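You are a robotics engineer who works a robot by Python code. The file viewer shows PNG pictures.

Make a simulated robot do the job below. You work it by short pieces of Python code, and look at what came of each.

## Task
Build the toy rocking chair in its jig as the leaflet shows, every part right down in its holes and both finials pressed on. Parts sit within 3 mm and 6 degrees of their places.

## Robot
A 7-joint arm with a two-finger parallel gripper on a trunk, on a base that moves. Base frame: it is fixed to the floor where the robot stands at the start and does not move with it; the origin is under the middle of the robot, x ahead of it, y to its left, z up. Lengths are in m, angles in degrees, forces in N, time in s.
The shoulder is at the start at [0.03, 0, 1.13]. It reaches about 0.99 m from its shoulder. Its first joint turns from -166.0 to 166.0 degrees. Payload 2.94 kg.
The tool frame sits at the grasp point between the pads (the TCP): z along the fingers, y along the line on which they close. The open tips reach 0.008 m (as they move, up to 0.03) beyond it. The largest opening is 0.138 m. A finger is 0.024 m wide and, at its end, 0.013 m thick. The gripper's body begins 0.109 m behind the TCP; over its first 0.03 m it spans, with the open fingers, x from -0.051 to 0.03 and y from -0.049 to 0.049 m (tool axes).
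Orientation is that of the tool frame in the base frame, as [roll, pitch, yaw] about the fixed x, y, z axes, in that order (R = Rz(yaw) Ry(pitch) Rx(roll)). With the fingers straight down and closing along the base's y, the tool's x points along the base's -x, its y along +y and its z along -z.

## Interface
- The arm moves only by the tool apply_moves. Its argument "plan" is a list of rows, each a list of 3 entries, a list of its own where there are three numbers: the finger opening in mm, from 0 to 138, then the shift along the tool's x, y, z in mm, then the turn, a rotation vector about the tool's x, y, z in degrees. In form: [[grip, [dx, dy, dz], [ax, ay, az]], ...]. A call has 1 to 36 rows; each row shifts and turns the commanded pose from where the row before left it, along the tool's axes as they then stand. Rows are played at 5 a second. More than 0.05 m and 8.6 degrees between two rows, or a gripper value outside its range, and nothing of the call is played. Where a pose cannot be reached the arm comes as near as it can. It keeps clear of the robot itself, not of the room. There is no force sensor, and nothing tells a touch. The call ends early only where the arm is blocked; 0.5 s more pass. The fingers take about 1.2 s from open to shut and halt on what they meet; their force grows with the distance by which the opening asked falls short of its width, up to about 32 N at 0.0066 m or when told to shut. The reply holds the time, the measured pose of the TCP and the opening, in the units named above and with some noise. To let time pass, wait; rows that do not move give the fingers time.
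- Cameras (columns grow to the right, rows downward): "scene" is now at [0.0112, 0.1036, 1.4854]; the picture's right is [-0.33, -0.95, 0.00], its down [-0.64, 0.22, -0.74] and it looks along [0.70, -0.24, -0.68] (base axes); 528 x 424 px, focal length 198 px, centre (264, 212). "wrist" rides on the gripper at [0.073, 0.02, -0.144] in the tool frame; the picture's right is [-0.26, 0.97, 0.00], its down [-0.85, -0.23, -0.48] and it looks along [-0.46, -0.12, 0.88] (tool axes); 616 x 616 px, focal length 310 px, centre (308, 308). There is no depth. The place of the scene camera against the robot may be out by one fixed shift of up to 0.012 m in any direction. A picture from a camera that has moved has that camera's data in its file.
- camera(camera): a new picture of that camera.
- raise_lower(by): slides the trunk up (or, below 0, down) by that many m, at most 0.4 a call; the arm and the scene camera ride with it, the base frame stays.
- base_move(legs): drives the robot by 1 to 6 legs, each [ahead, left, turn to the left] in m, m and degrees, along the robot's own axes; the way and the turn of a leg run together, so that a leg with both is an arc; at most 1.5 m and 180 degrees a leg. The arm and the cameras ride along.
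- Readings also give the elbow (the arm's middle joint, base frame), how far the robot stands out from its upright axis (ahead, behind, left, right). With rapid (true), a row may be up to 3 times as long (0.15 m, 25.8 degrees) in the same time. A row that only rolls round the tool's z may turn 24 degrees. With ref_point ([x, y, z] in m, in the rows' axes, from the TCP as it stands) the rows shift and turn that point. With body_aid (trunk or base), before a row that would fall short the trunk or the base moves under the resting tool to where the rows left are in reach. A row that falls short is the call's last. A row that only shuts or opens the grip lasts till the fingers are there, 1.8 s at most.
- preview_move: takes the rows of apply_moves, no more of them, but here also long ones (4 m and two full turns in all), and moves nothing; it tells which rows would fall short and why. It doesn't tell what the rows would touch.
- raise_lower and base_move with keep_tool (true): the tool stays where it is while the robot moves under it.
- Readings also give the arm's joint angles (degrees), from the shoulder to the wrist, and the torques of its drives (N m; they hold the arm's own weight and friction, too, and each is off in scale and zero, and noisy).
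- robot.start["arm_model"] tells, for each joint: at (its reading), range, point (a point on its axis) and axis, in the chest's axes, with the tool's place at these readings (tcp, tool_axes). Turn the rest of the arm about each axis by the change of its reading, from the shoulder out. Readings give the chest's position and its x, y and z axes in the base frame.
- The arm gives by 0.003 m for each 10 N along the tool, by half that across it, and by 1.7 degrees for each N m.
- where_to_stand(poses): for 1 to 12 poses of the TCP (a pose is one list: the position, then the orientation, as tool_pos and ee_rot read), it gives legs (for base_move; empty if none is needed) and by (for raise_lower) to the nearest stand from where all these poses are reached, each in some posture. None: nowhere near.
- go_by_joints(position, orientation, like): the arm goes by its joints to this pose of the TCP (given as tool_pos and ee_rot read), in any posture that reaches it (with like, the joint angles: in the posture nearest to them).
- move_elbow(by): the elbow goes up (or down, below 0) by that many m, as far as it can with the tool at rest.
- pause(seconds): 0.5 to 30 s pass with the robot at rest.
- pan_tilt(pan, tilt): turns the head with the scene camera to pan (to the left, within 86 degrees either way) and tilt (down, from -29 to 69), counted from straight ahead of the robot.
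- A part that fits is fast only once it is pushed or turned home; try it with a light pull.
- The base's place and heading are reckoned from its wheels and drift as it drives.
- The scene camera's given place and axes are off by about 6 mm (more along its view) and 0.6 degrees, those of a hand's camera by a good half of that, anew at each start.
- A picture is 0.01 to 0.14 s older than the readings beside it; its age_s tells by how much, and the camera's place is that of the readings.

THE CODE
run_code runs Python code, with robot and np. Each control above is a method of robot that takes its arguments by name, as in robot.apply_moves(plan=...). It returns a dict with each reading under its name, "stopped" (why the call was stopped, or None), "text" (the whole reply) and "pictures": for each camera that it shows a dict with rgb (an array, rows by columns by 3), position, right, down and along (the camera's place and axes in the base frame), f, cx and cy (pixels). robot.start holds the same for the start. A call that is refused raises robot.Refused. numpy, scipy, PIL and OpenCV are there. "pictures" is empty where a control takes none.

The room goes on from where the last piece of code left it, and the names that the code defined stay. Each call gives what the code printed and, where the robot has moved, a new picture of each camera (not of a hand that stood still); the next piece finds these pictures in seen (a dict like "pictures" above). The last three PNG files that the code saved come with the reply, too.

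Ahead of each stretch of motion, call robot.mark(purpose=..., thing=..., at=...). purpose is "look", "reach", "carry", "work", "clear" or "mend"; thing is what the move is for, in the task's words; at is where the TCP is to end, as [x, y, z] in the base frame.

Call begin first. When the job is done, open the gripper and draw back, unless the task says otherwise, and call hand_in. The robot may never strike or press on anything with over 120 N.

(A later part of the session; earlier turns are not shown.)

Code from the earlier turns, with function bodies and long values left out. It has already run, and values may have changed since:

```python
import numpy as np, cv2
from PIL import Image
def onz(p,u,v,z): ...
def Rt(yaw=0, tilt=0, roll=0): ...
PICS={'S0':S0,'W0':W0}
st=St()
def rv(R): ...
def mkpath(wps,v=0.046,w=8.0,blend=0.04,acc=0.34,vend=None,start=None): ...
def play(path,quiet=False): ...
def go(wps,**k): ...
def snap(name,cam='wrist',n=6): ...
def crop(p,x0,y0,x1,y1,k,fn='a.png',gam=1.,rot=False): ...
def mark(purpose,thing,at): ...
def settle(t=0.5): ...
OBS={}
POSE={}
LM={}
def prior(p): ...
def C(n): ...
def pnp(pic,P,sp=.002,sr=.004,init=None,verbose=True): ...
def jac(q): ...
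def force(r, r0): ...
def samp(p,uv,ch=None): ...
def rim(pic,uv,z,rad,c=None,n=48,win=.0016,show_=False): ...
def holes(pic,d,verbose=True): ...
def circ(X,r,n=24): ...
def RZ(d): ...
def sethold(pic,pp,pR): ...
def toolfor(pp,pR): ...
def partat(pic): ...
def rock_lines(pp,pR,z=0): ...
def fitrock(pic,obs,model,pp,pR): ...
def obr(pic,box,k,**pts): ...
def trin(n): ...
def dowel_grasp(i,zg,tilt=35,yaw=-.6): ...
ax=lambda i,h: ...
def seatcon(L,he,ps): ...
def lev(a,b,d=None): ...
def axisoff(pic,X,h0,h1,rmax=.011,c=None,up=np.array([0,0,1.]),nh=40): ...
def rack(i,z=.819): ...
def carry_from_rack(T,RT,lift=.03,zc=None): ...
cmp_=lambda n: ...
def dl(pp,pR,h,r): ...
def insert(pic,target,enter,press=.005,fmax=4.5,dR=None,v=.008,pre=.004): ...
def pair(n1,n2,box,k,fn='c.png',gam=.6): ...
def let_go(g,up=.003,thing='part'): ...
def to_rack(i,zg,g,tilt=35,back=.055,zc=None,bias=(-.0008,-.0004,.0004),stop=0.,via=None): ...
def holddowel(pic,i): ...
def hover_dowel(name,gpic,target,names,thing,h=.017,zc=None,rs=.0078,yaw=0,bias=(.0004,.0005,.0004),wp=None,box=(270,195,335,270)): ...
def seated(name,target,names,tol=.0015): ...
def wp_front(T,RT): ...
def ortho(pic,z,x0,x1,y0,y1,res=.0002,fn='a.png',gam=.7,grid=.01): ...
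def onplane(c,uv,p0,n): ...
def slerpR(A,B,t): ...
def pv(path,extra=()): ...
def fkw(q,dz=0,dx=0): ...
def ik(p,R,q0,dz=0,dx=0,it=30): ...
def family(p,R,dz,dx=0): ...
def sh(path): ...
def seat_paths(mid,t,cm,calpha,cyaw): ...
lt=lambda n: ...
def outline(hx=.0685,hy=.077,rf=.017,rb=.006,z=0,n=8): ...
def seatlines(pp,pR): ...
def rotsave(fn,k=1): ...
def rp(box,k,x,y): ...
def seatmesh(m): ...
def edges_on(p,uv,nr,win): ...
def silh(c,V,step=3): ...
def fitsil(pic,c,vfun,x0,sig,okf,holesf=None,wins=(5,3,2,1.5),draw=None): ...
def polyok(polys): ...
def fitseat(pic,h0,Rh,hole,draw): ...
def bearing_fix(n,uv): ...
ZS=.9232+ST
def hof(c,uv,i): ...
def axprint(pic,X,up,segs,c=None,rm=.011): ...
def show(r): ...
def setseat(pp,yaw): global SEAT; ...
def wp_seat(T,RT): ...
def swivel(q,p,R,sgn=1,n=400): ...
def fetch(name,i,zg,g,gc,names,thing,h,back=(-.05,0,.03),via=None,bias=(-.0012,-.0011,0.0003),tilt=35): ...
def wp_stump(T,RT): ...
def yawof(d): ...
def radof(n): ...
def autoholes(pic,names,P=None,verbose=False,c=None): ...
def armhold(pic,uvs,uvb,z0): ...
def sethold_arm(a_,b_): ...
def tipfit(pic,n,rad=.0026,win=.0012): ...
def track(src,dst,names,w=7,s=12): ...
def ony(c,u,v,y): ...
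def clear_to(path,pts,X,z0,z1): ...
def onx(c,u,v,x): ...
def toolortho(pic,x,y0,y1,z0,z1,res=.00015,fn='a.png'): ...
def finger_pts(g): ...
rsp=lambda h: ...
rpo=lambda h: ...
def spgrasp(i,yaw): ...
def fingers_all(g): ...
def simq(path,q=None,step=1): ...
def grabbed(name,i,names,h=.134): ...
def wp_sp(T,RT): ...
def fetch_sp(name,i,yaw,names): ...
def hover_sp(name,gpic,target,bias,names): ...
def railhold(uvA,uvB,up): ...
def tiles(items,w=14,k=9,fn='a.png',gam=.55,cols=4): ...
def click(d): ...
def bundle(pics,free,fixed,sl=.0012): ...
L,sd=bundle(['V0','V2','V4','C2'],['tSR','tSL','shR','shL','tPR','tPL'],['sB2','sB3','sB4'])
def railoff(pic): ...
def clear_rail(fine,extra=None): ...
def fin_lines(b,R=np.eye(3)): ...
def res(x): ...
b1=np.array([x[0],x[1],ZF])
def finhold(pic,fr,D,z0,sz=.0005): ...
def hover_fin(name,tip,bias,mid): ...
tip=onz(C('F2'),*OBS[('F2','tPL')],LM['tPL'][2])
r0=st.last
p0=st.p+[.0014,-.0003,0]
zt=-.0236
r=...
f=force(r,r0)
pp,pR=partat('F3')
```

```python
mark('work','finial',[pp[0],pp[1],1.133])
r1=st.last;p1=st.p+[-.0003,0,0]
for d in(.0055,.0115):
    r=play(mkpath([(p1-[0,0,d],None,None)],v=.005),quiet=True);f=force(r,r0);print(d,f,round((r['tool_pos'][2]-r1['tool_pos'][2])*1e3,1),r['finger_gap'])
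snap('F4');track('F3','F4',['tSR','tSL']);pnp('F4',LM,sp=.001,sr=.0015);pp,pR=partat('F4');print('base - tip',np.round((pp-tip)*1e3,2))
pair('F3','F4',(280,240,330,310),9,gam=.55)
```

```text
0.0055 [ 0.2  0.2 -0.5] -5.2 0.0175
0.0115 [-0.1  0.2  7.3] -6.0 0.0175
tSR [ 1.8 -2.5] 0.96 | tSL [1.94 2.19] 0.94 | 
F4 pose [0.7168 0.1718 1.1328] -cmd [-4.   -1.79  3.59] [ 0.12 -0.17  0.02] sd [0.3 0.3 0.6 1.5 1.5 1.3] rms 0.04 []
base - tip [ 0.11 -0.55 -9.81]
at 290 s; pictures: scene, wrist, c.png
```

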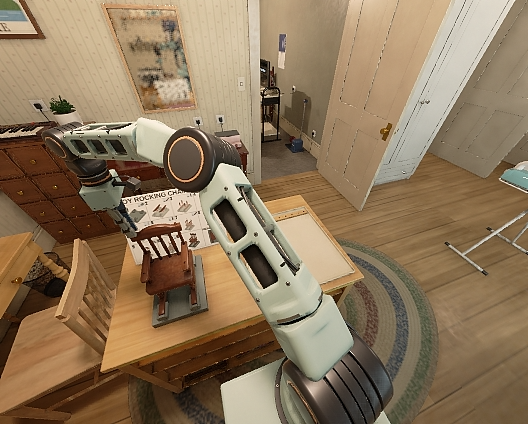

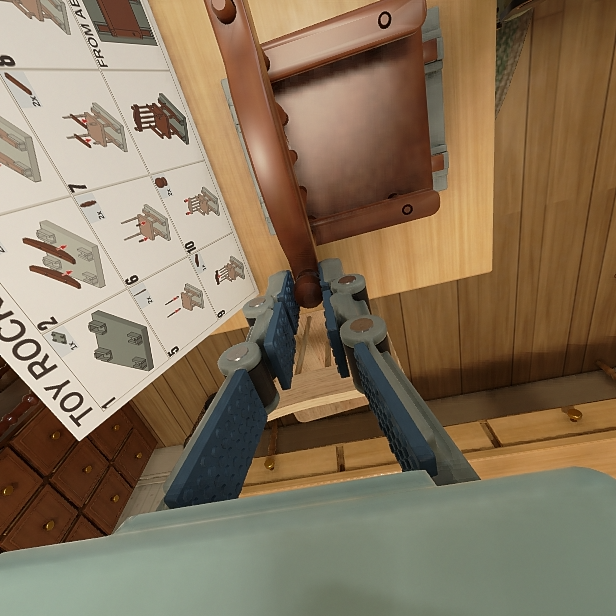

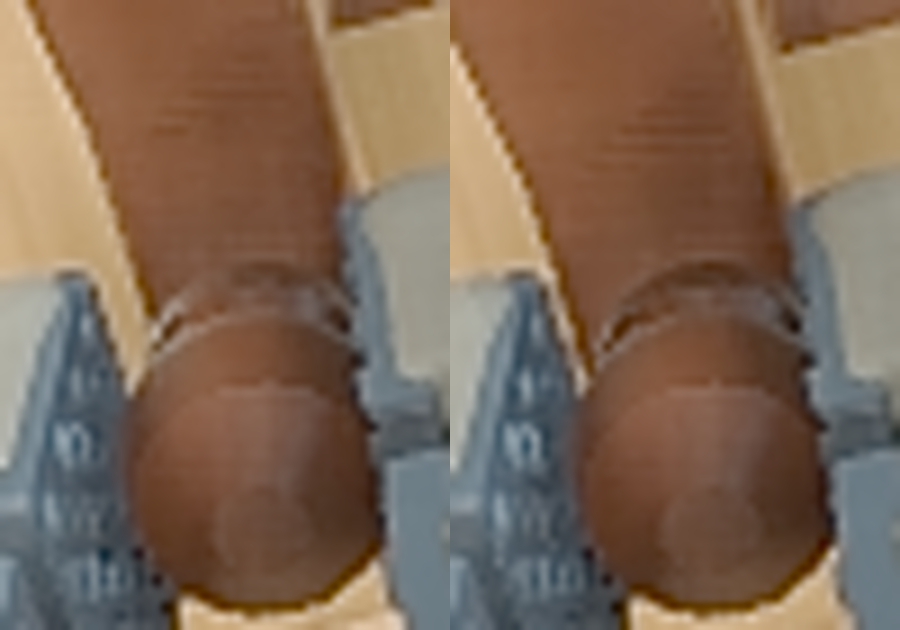

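```python
for d in(.017,.023):
    r=play(mkpath([(p1-[0,0,d],None,None)],v=.005),quiet=True);f=force(r,r0);print(d,f,round((r['tool_pos'][2]-r1['tool_pos'][2])*1e3,1),r['finger_gap'],r['stopped'],r['tool_pos'])
    if r['stopped']: break
snap('F5');track('F4','F5',['tSR','tSL']);pnp('F5',LM,sp=.001,sr=.0015);pp,pR=partat('F5');print('base - tip',np.round((pp-tip)*1e3,2))
pair('F4','F5',(280,240,330,310),9,gam=.55);pair('F4','F5',(200,0,460,260),2,'b.png',gam=.6)
```

```text
0.017 [ 0.1  0.5 15. ] -6.6 0.0175 None [0.7174, 0.1727, 1.1319]
0.023 [ 0.2  0.1 18.8] -11.0 0.0173 None [0.7174, 0.1737, 1.1275]
tSR [ 3.31 -4.75] 0.96 | tSL [2.49 0.82] 0.96 | 
F5 pose [0.7167 0.1718 1.1275] -cmd [-4.07 -1.75  9.74] [ 0.36 -0.48  0.11] sd [0.3 0.3 0.6 1.5 1.5 1.5] rms 0.11 []
base - tip [  0.22  -0.38 -15.15]
at 292 s; pictures: scene, wrist, c.png, b.png
```

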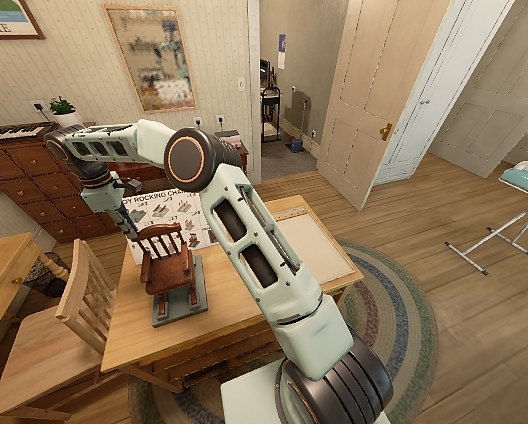

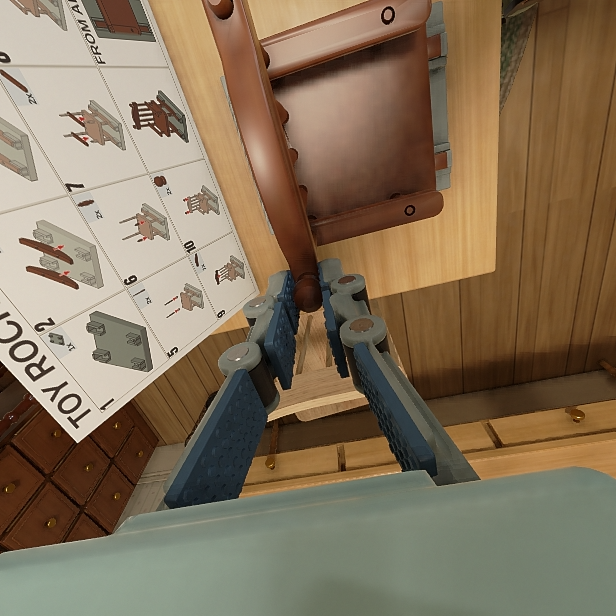

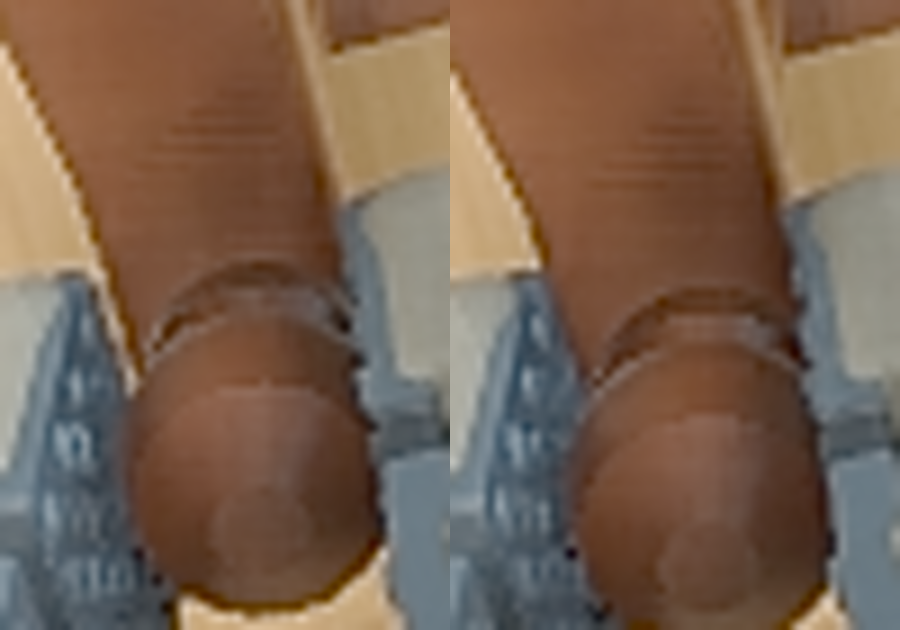

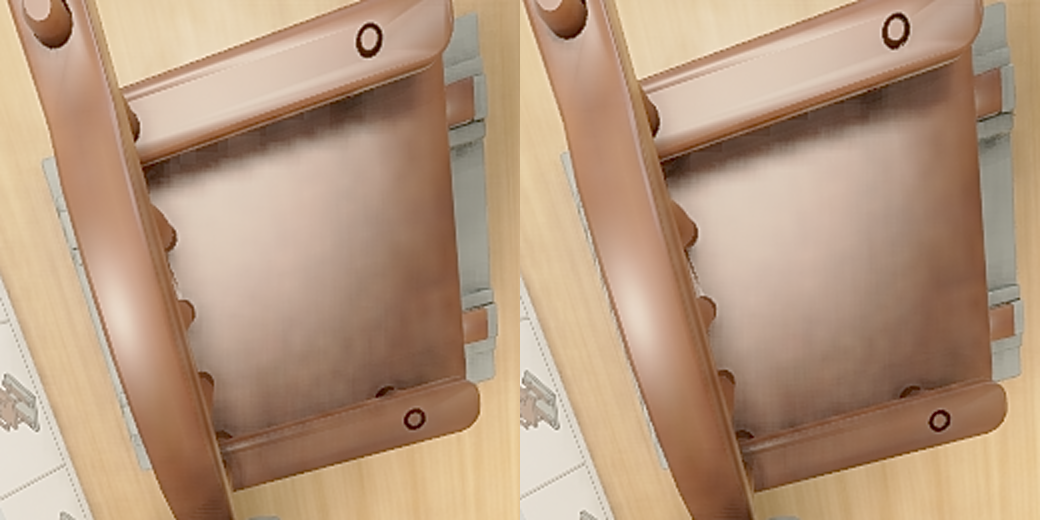

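```python
pu=np.array([st.p[0],st.p[1],1.1288])
r=go([(pu,None,None)],v=.008);print(force(r,r0));snap('F6',n=10)
r=go([(pu+[0,0,.0035],None,None)],v=.003);print(force(r,r0));snap('F7',n=10)
for a,b_ in(('F5','F6'),('F6','F7')):
    track(a,b_,['tSR','tSL']);pnp(b_,LM,sp=.001,sr=.0015)
pair('F6','F7',(265,200,345,320),6.2,gam=.55);pair('F6','F7',(200,0,460,260),2,'b.png',gam=.6)
d=PICS['F7']['rgb']-PICS['F6']['rgb'];Image.fromarray(cv2.resize(np.clip(128+d[0:330,190:470]*3,0,255).astype(np.uint8),None,fx=3,fy=3,interpolation=cv2.INTER_CUBIC)).save('a.png')
```

```text
t 293.5 pos [0.7181 0.1724 1.1277] err [-2.7 -1.2 -1.1] [ 0.2 -0.2  0.1] gap 0.0173 stop None q [-15, 53, 44, 57, -34, 81, -40] elbow [ 0.48 -0.08  1.43]
[0.9 0.2 2.3]
t 294.2 pos [0.7177 0.1735 1.1292] err [-3.1 -0.1 -3.1] [ 0.  -0.1  0.1] gap 0.0173 stop None q [-15, 53, 44, 57, -34, 81, -40] elbow [ 0.48 -0.08  1.43]
[ 0.4  0.5 -1.6]
tSR [-1.12  1.21] 0.97 | tSL [-0.66 -0.57] 0.94 | 
F6 pose [0.7173 0.1724 1.1287] -cmd [-3.5  -1.18 -0.15] [ 0.13 -0.17  0.1 ] sd [0.3 0.3 0.6 1.5 1.5 1.3] rms 0.03 []
tSR [-0.57  1.42] 0.97 | tSL [-0.04 -0.22] 0.97 | 
F7 pose [0.7177 0.1725 1.1299] -cmd [-3.09 -1.11 -2.36] [-0.03 -0.06  0.04] sd [0.3 0.3 0.6 1.6 1.5 1.4] rms 0.11 []
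at 294 s; pictures: scene, wrist, c.png, b.png, a.png
```

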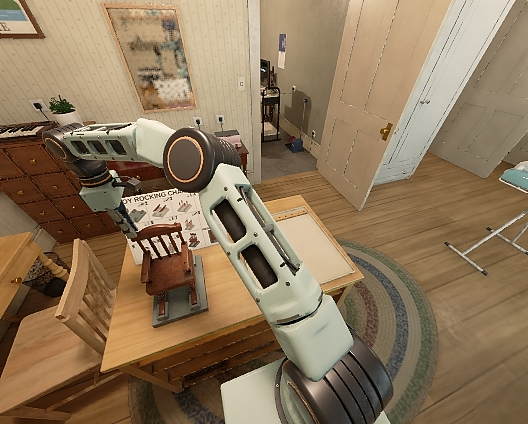

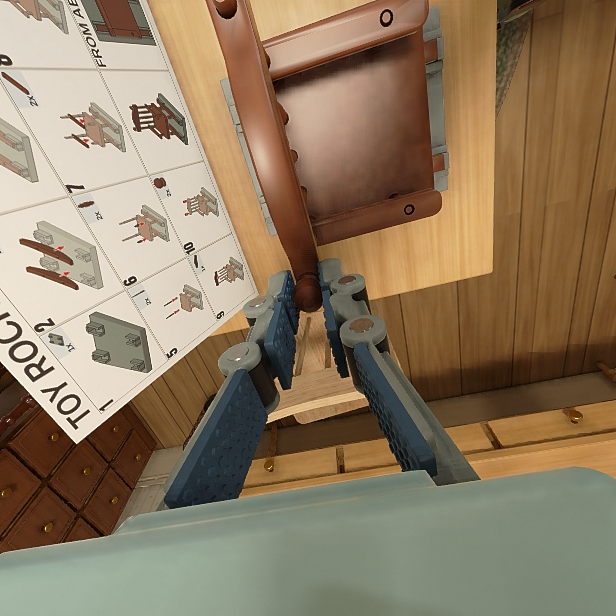

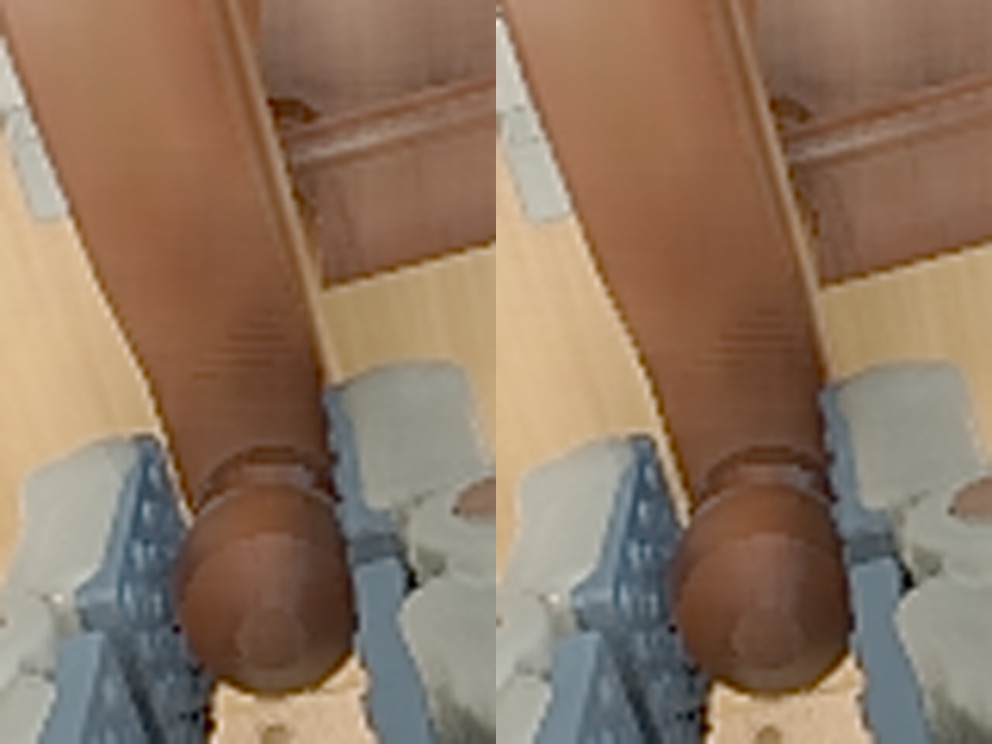

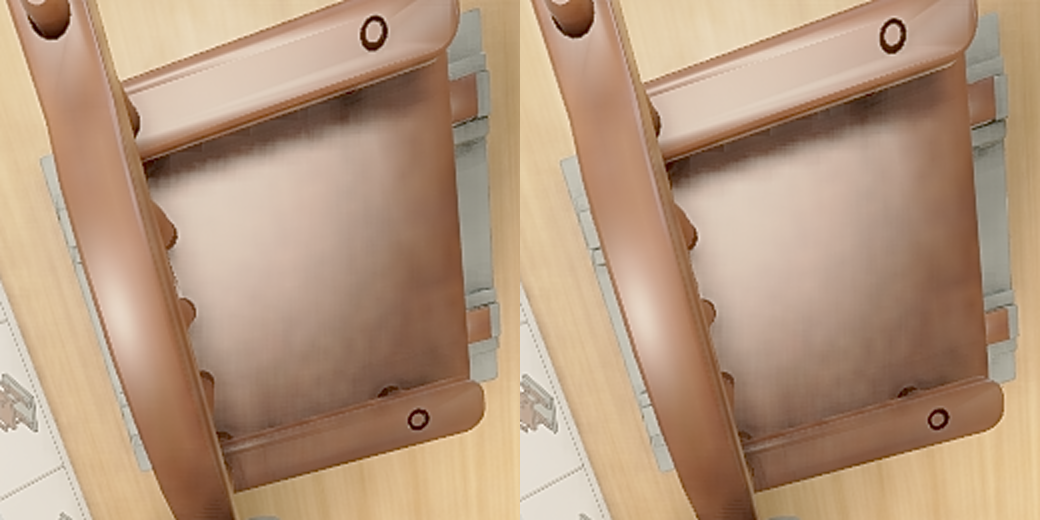

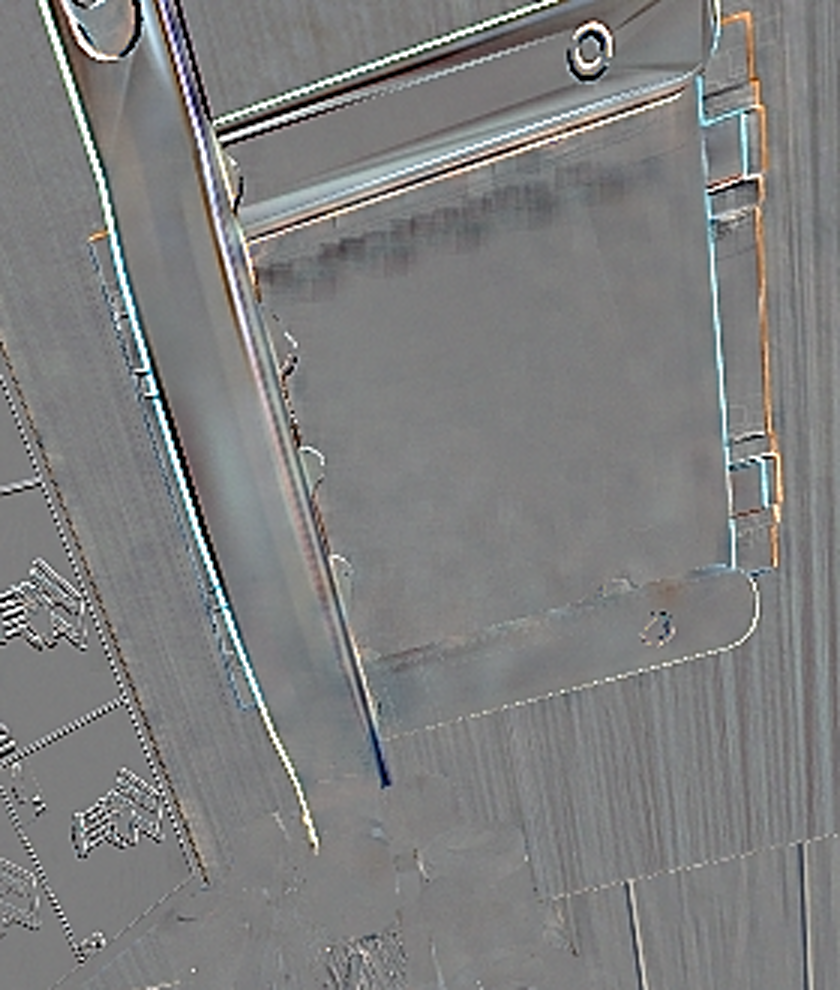

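```python
r=go([(pu+[0,0,.006],None,None)],v=.003);print(force(r,r0));r=settle();print(force(r,r0));snap('F8',n=10)
track('F7','F8',['tSR','tSL']);pnp('F8',LM,sp=.001,sr=.0015)
pair('F6','F8',(265,200,345,320),6.2,gam=.55);pair('F6','F8',(200,0,460,260),2,'b.png',gam=.6)
d=PICS['F8']['rgb']-PICS['F6']['rgb'];Image.fromarray(cv2.resize(np.clip(128+d[0:330,190:470]*3,0,255).astype(np.uint8),None,fx=3,fy=3,interpolation=cv2.INTER_CUBIC)).save('a.png')
```

```text
t 295.2 pos [0.7176 0.1734 1.1321] err [-3.2 -0.2 -2.7] [ 0.  -0.1  0.1] gap 0.0173 stop None q [-15, 53, 44, 56, -34, 82, -40] elbow [ 0.48 -0.08  1.43]
[ 0.5  0.2 -1.6]
[ 0.3 -0.1 -0.6]
tSR [-0.43  1.49] 0.98 | tSL [-0.41 -0.65] 0.95 | 
F8 pose [0.7182 0.1724 1.1328] -cmd [-2.61 -1.19 -2.03] [-0.05 -0.03  0.01] sd [0.3 0.3 0.6 1.6 1.5 1.5] rms 0.12 []
at 296 s; pictures: scene, wrist, c.png, b.png, a.png
```

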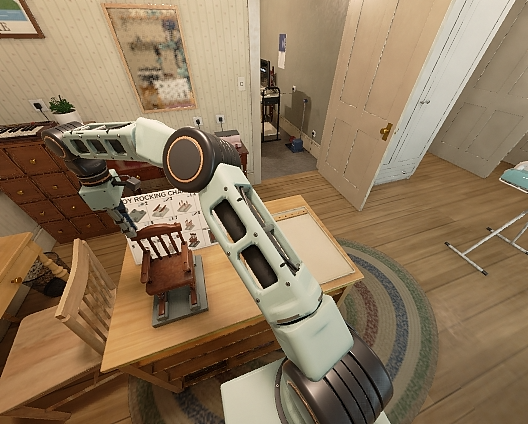

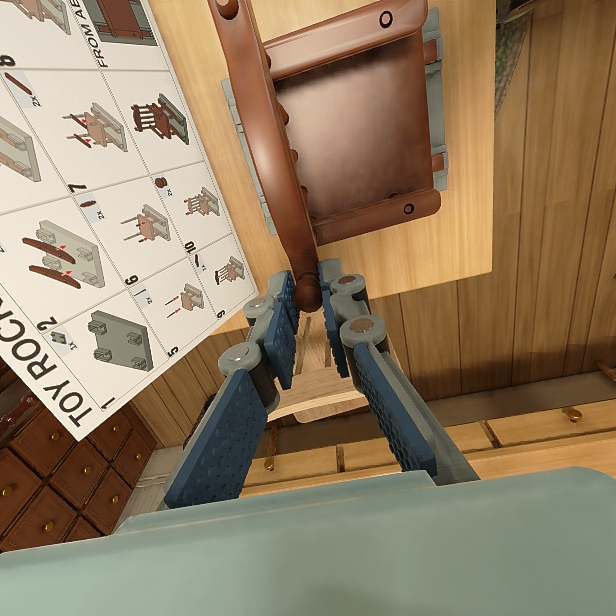

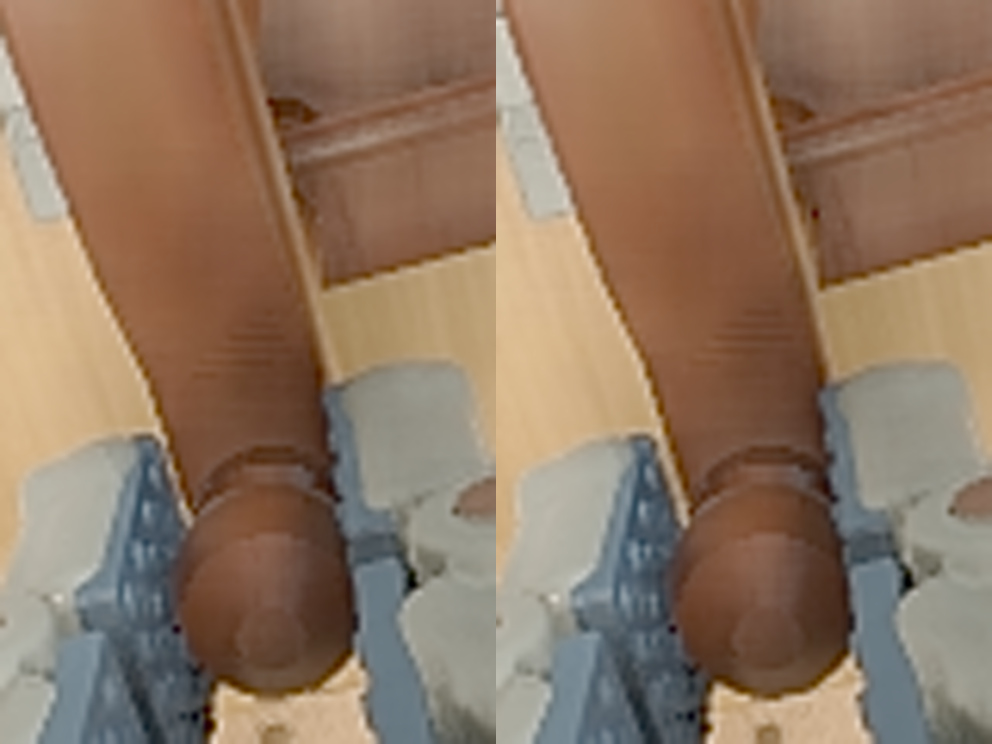

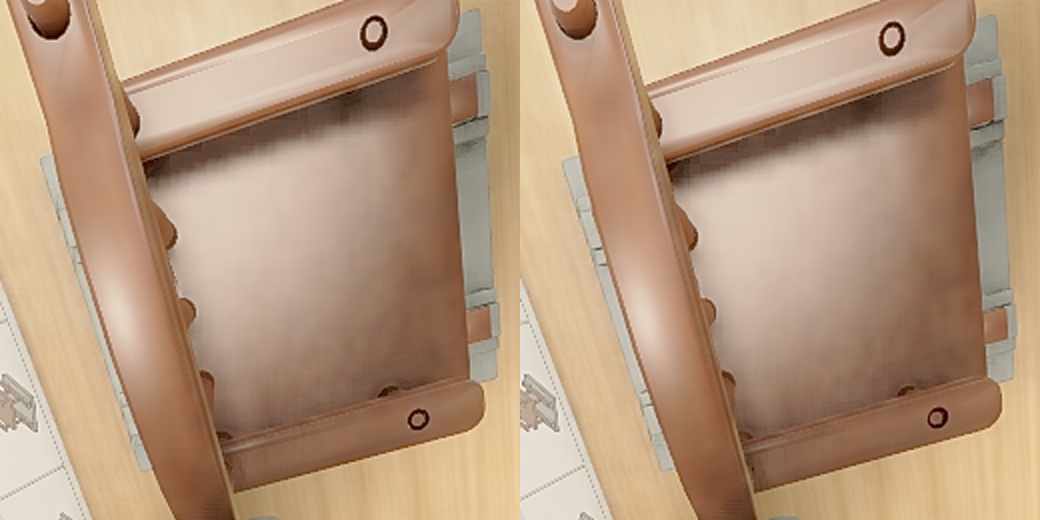

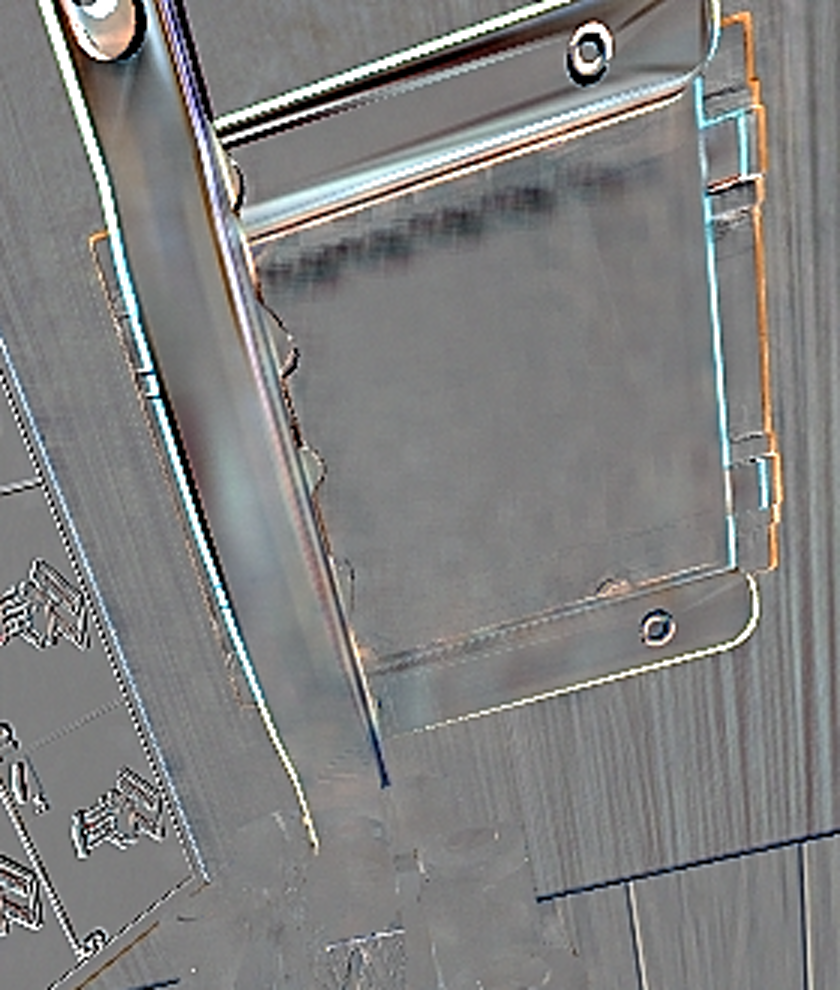

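```python
r=go([(pu+[-.0003,0,-.004],None,None)],v=.005);print(force(r,r0));snap('F9',n=10)
track('F8','F9',['tSR','tSL']);pnp('F9',LM,sp=.001,sr=.0015)
print('hand z: F5',POSE['F5'][0][2],'F6',POSE['F6'][0][2],'F9',POSE['F9'][0][2])
pair('F6','F9',(200,0,460,320),1.9,'b.png',gam=.6)
```

```text
t 296.8 pos [0.7168 0.1727 1.1267] err [-3.7 -0.9  1.9] [ 0.4 -0.3 -0. ] gap 0.0173 stop None q [-15, 53, 44, 57, -34, 81, -40] elbow [ 0.48 -0.09  1.43]
[ 0.6 -0.1  7.6]
tSR [ 1.14 -2.21] 0.97 | tSL [0.79 1.5 ] 0.92 | 
F9 pose [0.7171 0.1714 1.1283] -cmd [-3.38 -2.14  3.49] [ 0.26 -0.28 -0.01] sd [0.3 0.3 0.6 1.6 1.5 1.3] rms 0.06 []
hand z: F5 1.1274658697735063 F6 1.128653870361859 F9 1.1282875455737582
at 297 s; pictures: scene, wrist, b.png
```

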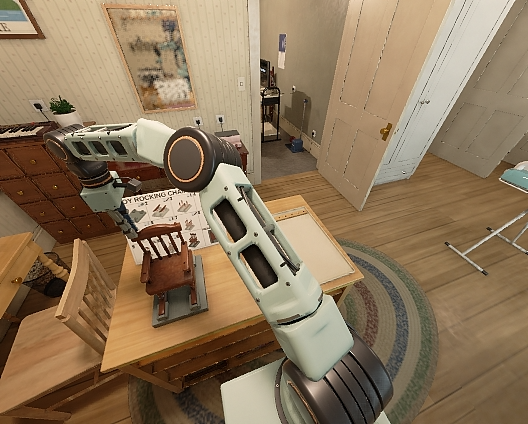

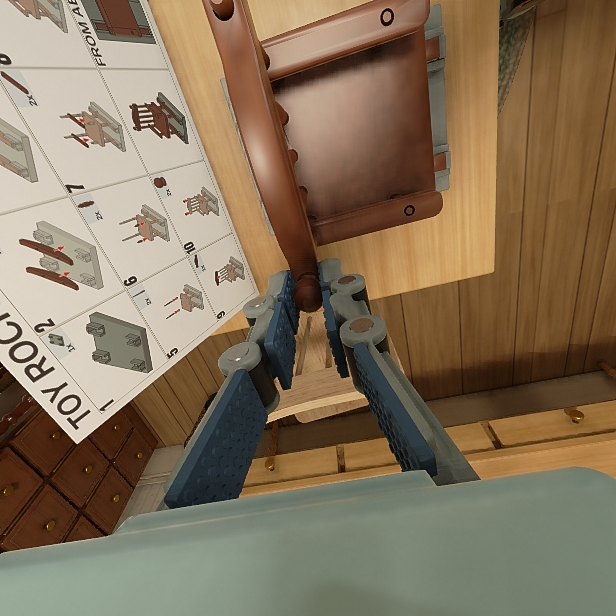

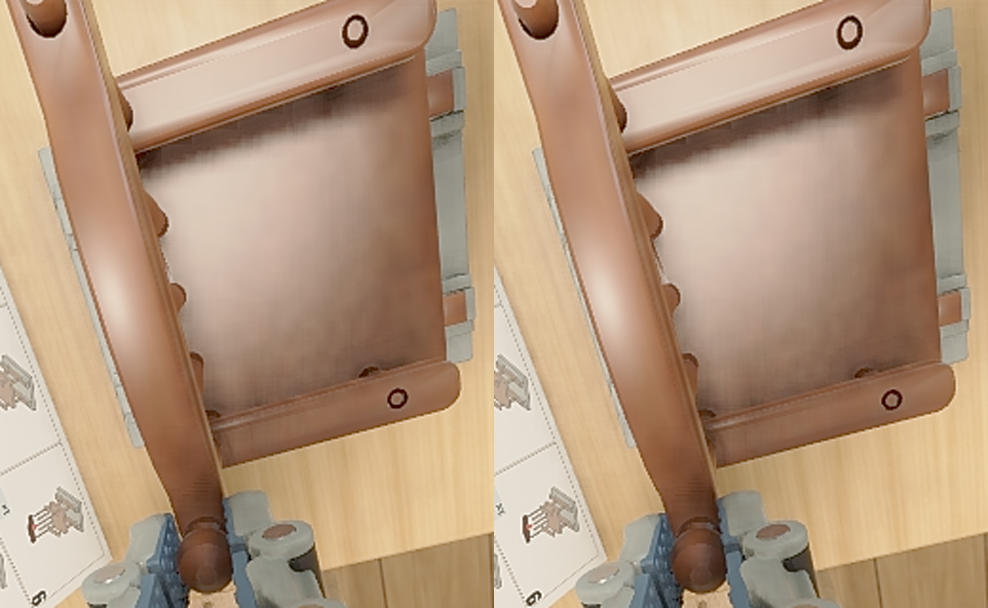

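```python
def clear_rail(fine,extra=None,fl=.025,fr=.012):
    m=9
    for a,A,g in fine:
        W=(fingers_all(g/1e3) if extra is None else extra)@A.T+a;y=W[:,1]-.108
        top=ZS+.153+np.interp(y,[-.08,-.0521,-.052,-.03,0,.03,.052,.0521,.08],[fr,fr,0,.015,.018,.015,0,fl,fl])
        d=np.linalg.norm(np.c_[np.maximum(np.abs(W[:,0]-.7174)-.009,0),np.maximum(np.abs(y)-.078,0),np.maximum(W[:,2]-top,0)],axis=1);m=min(m,d.min())
    return round(m*1e3,1)
RG=Rt(15,0);TG=b1+[0,0,.0328];Tc=TG+[.0012,.0013,.0014]
p=st.p+[0,0,.004];R_=st.R
wps=[(p+[0,0,.05],None,36,.022),((.64,.0,1.15),slerpR(R_,RG,.3),38),((.53,-.34,.97),RG,40),(Tc+[0,0,.05],RG,38),(Tc,RG,34,.018)];bl=[.012,.08,.06,.02]
path=mkpath(wps,blend=bl,start=(p,R_,36));t=pv([(p,R_,36)]+path);print(t);simq(path,step=3)
fine=mkpath(wps,v=.005,w=1,blend=bl,start=(p,R_,36));cl=clear_rail(fine);print(cl)
if 'every' in t[1] and cl>5:
    let_go(36,.004,'finial');mark('reach','finial',TG);r=play(path+[(Tc,RG,5)]*2);snap('H0');crop(PICS['H0'],280,250,330,310,14,'a.png',.55)
```

```text
(22, 'every row is in reach')
[[-16, 53, 44, 53, -34, 84, -41], [-6, 43, 46, 69, -30, 80, -34], [12, 28, 46, 97, -22, 65, -27], [26, 20, 42, 115, -18, 51, -25], [36, 20, 34, 126, -18, 38, -22], [43, 28, 23, 128, -23, 28, -20], [41, 43, 12, 124, -31, 16, -18], [39, 47, 9, 123, -32, 12, -16]]
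5.9
t 303.0 pos [ 0.5185 -0.3829  0.838 ] err [-2.7 -1.2 -3. ] [0.19 0.05 0.2 ] gap 0.0168 stop None q [38, 48, 8, 123, -30, 12, -19] elbow [ 0.42 -0.36  1.45]
at 303 s; pictures: scene, wrist, a.png
```

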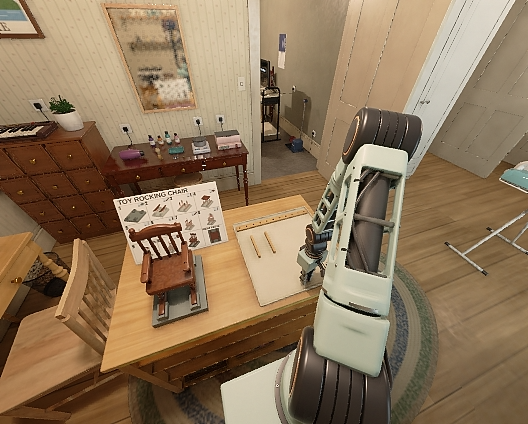

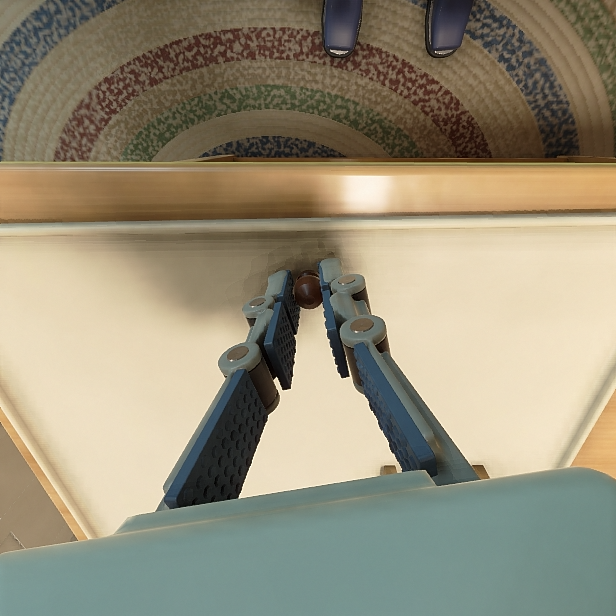

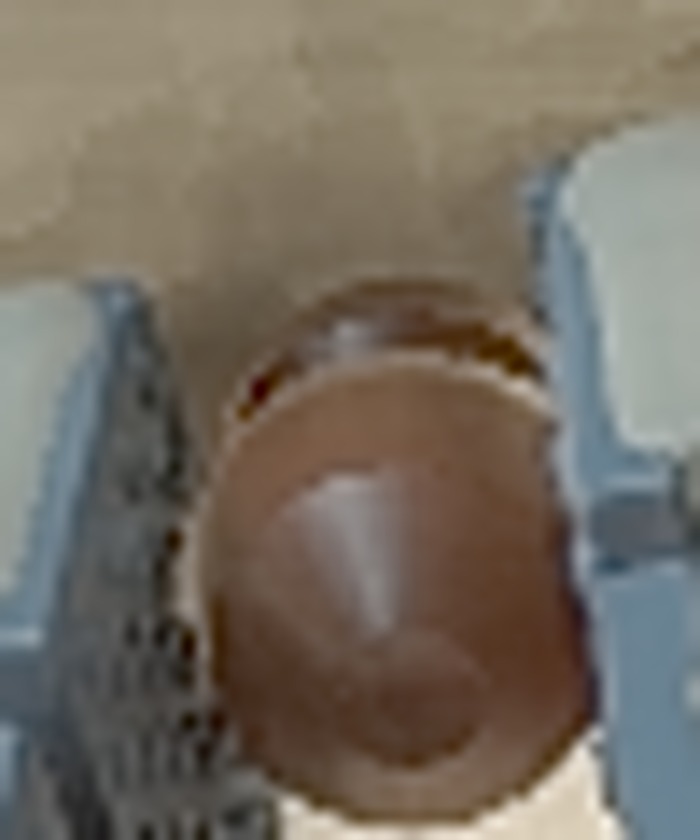

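```python
DF=[(0,[(405,278),(315,305),(505,315),(240,400)]),(1,[(400,360),(290,390),(500,380),(215,465),(185,570)]),(2,[(390,468),(290,497),(490,492),(410,824),(300,800),(520,795),(590,730)]),(3,[(410,768),(345,738),(487,700)])]
print(prior(PICS['H0'])[0],prior(PICS['F1'])[0])
z0=.03264+prior(PICS['H0'])[0][2]-prior(PICS['F1'])[0][2]
b,R=finhold('H0',(280,250,14),DF,z0,.0003);st.hold=(b,Rt(90,0).T)
if hover_fin('H1',LM['tPR'],[.0032,.0012,.0015],(.58,-.24,1.06)):
    tiles([('H1','tPR',None),('H1','tSR',None),('H1','tSL',None)],w=13,k=13,cols=3,gam=.5)
    pair('H0','H1',(280,240,330,310),9,gam=.55)
```

```text
[ 0.5184 -0.383   0.8382] [ 0.5873 -0.2628  0.8387]
[ 0.07 -0.28 32.09  3.86  7.2 ] 0.67
(17, 'every row is in reach')
[[39, 45, 10, 123, -29, 14, -19], [42, 28, 27, 126, -24, 31, -28], [36, 20, 43, 115, -17, 51, -40], [19, 30, 50, 90, -24, 71, -50], [4, 42, 48, 72, -30, 78, -48]]
clear 23.4
t 306.9 pos [0.7196 0.0447 1.1644] err [-0.9 -0.1 -3.1] [-0.1 -0.3  0.3] gap 0.0168 stop None q [3, 41, 47, 74, -30, 77, -48] elbow [ 0.45 -0.18  1.48]
at 307 s; pictures: scene, wrist, a.png, c.png
```

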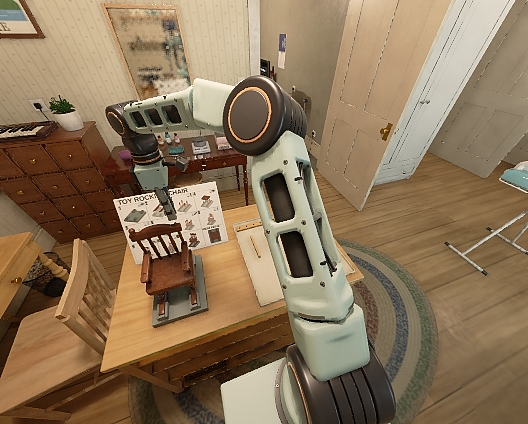

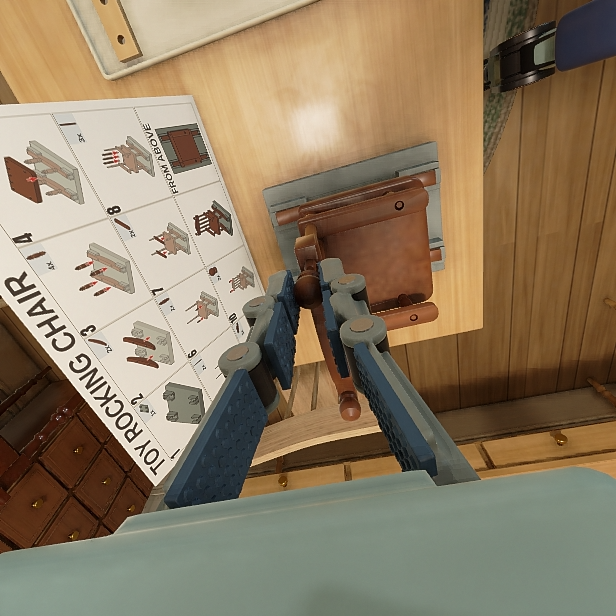

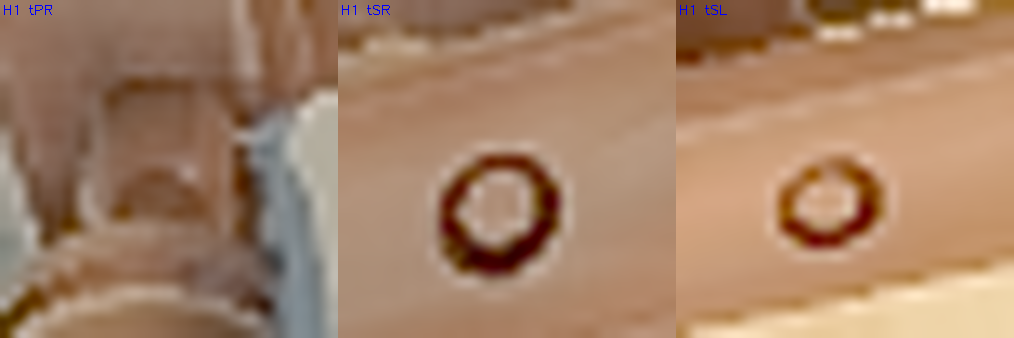

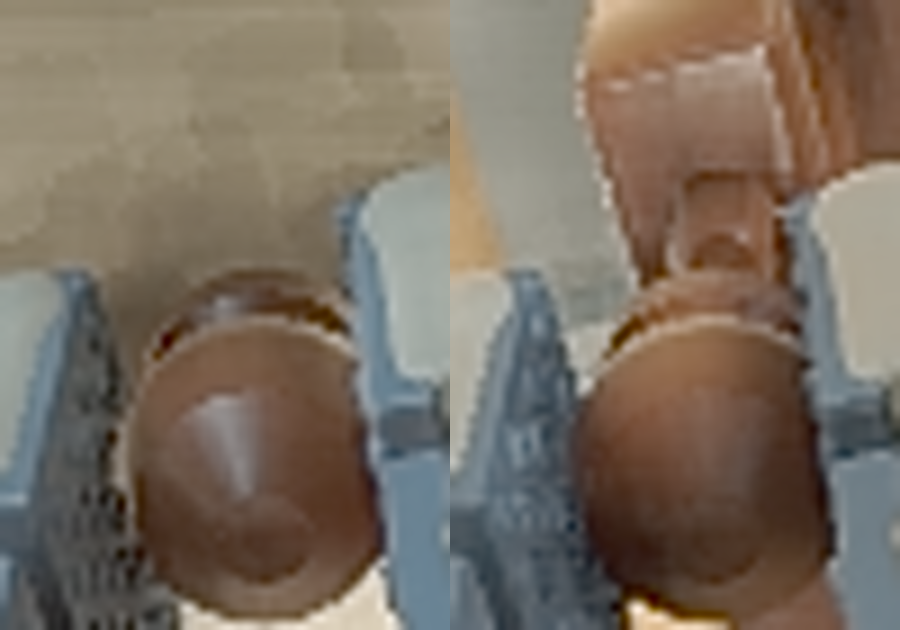

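```python
click({('H1','tPR'):(158,215),('H1','tSR'):(498,206),('H1','tSL'):(829,201)})
pnp('H1',LM,sp=.0012,sr=.0015)
pp,pR=partat('H1');tip=onz(C('H1'),*OBS[('H1','tPR')],LM['tPR'][2]);print('base - tip',np.round((pp-tip)*1e3,2),rv(pR),'tip-LM',np.round((tip-LM['tPR'])*1e3,2))
```

```text
H1 pose [0.7174 0.0425 1.1653] -cmd [-3.09 -2.39 -2.17] [-0.22 -0.2   0.22] sd [0.2 0.3 0.7 1.3 1.4 1.4] rms 0.08 []
base - tip [ 0.23 -1.28 23.33] [-0.2184 -0.2038  0.2232] tip-LM [-0.01 -0.03  0.  ]
at 307 s; pictures: none, as the robot has not moved
```

```python
r0=st.last;p0=st.p+[-.0004,.0012,0];zt=-.0233
r=play(mkpath([(p0+[0,0,-.008],None,None),(p0+[0,0,zt+.004],None,None),(p0+[0,0,zt-.0045],None,None,.004)],v=.01,blend=.002),quiet=True);f=force(r,r0);print(f,r['tool_pos'][2]-r0['tool_pos'][2])
snap('H2');track('H1','H2',['tSR','tSL']);pnp('H2',LM,sp=.001,sr=.0015);pp,pR=partat('H2');print('base - tip',np.round((pp-tip)*1e3,2))
if f[2]<2.5:
    mark('work','finial',[pp[0],pp[1],1.132])
    r1=st.last;p1=st.p.copy()
    r=play(mkpath([(p1-[0,0,.0185],None,None)],v=.005),quiet=True);f=force(r,r0);print(f,round((r['tool_pos'][2]-r1['tool_pos'][2])*1e3,1),r['finger_gap'],r['stopped'])
    snap('H3');track('H2','H3',['tSR','tSL']);pnp('H3',LM,sp=.001,sr=.0015);pp,pR=partat('H3');print('base - tip',np.round((pp-tip)*1e3,2))
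    pair('H2','H3',(280,240,330,320),9,gam=.55)
```

```text
[ 0.1 -0.3 -0.5] -0.029000000000000137
tSR [7.08 4.54] 0.88 | tSL [ 6.9  12.53] 0.93 | 
H2 pose [0.7167 0.0436 1.1364] -cmd [-3.44 -2.41 -3.23] [-0.18 -0.17  0.18] sd [0.4 0.4 0.7 1.5 1.5 1.6] rms 0.14 []
base - tip [-0.54 -0.08 -5.53]
[-0.3 -0.6 19.2] -6.5 0.0168 None
tSR [3.79 0.3 ] 0.96 | tSL [3.34 3.18] 0.97 | 
H3 pose [0.7167 0.0442 1.1295] -cmd [-3.39 -1.8   8.32] [-0.08 -0.69  0.22] sd [0.4 0.4 0.8 1.5 1.5 1.6] rms 0.11 []
base - tip [ -0.19   0.59 -12.48]
at 311 s; pictures: scene, wrist, c.png
```

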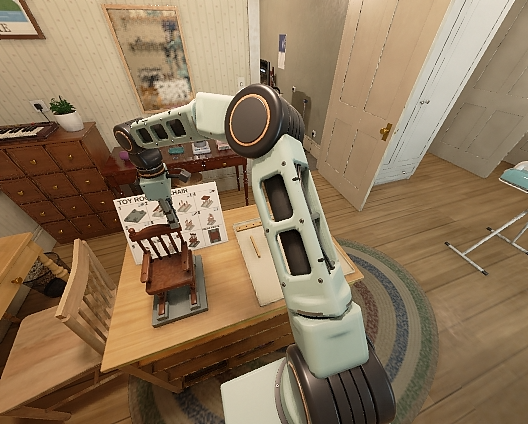

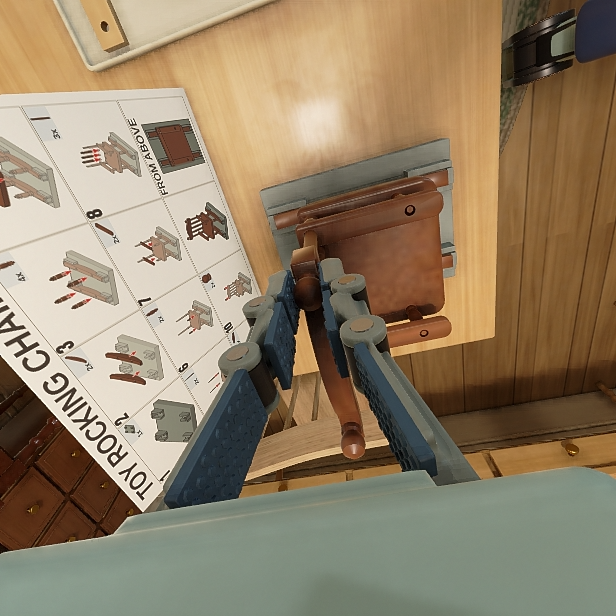

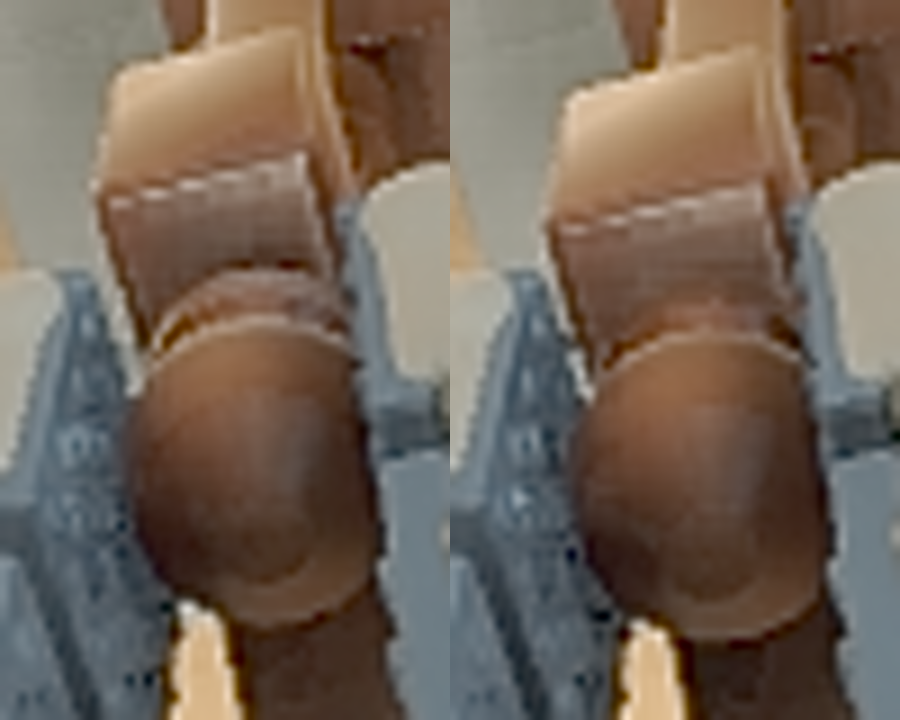

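```python
pu=np.array([st.p[0],st.p[1],1.1332])
r=go([(pu+[0,0,.004],None,None)],v=.006);print(force(r,r0));snap('H4',n=10)
track('H3','H4',['tSR','tSL']);pnp('H4',LM,sp=.001,sr=.0015);print('hand rose',(POSE['H4'][0]-POSE['H3'][0])*1e3)
pair('H3','H4',(280,235,335,320),9,gam=.55);pair('H3','H4',(250,130,470,470),2.3,'b.png',gam=.6)
```

```text
t 312.1 pos [0.7177 0.0457 1.1351] err [-2.4 -0.3 -2.1] [-0.2 -0.2  0.3] gap 0.0168 stop None q [4, 43, 47, 77, -32, 74, -46] elbow [ 0.45 -0.18  1.48]
[ 0.  -0.3 -0.2]
tSR [-1.91 -0.87] 0.92 | tSL [-2.38 -2.76] 0.96 | 
H4 pose [0.7177 0.0441 1.1352] -cmd [-2.44 -1.9  -1.99] [-0.19 -0.24  0.29] sd [0.4 0.5 0.8 1.5 1.5 2.3] rms 0.3 []
hand rose [ 0.9539 -0.1057  5.737 ]
at 312 s; pictures: scene, wrist, c.png, b.png
```

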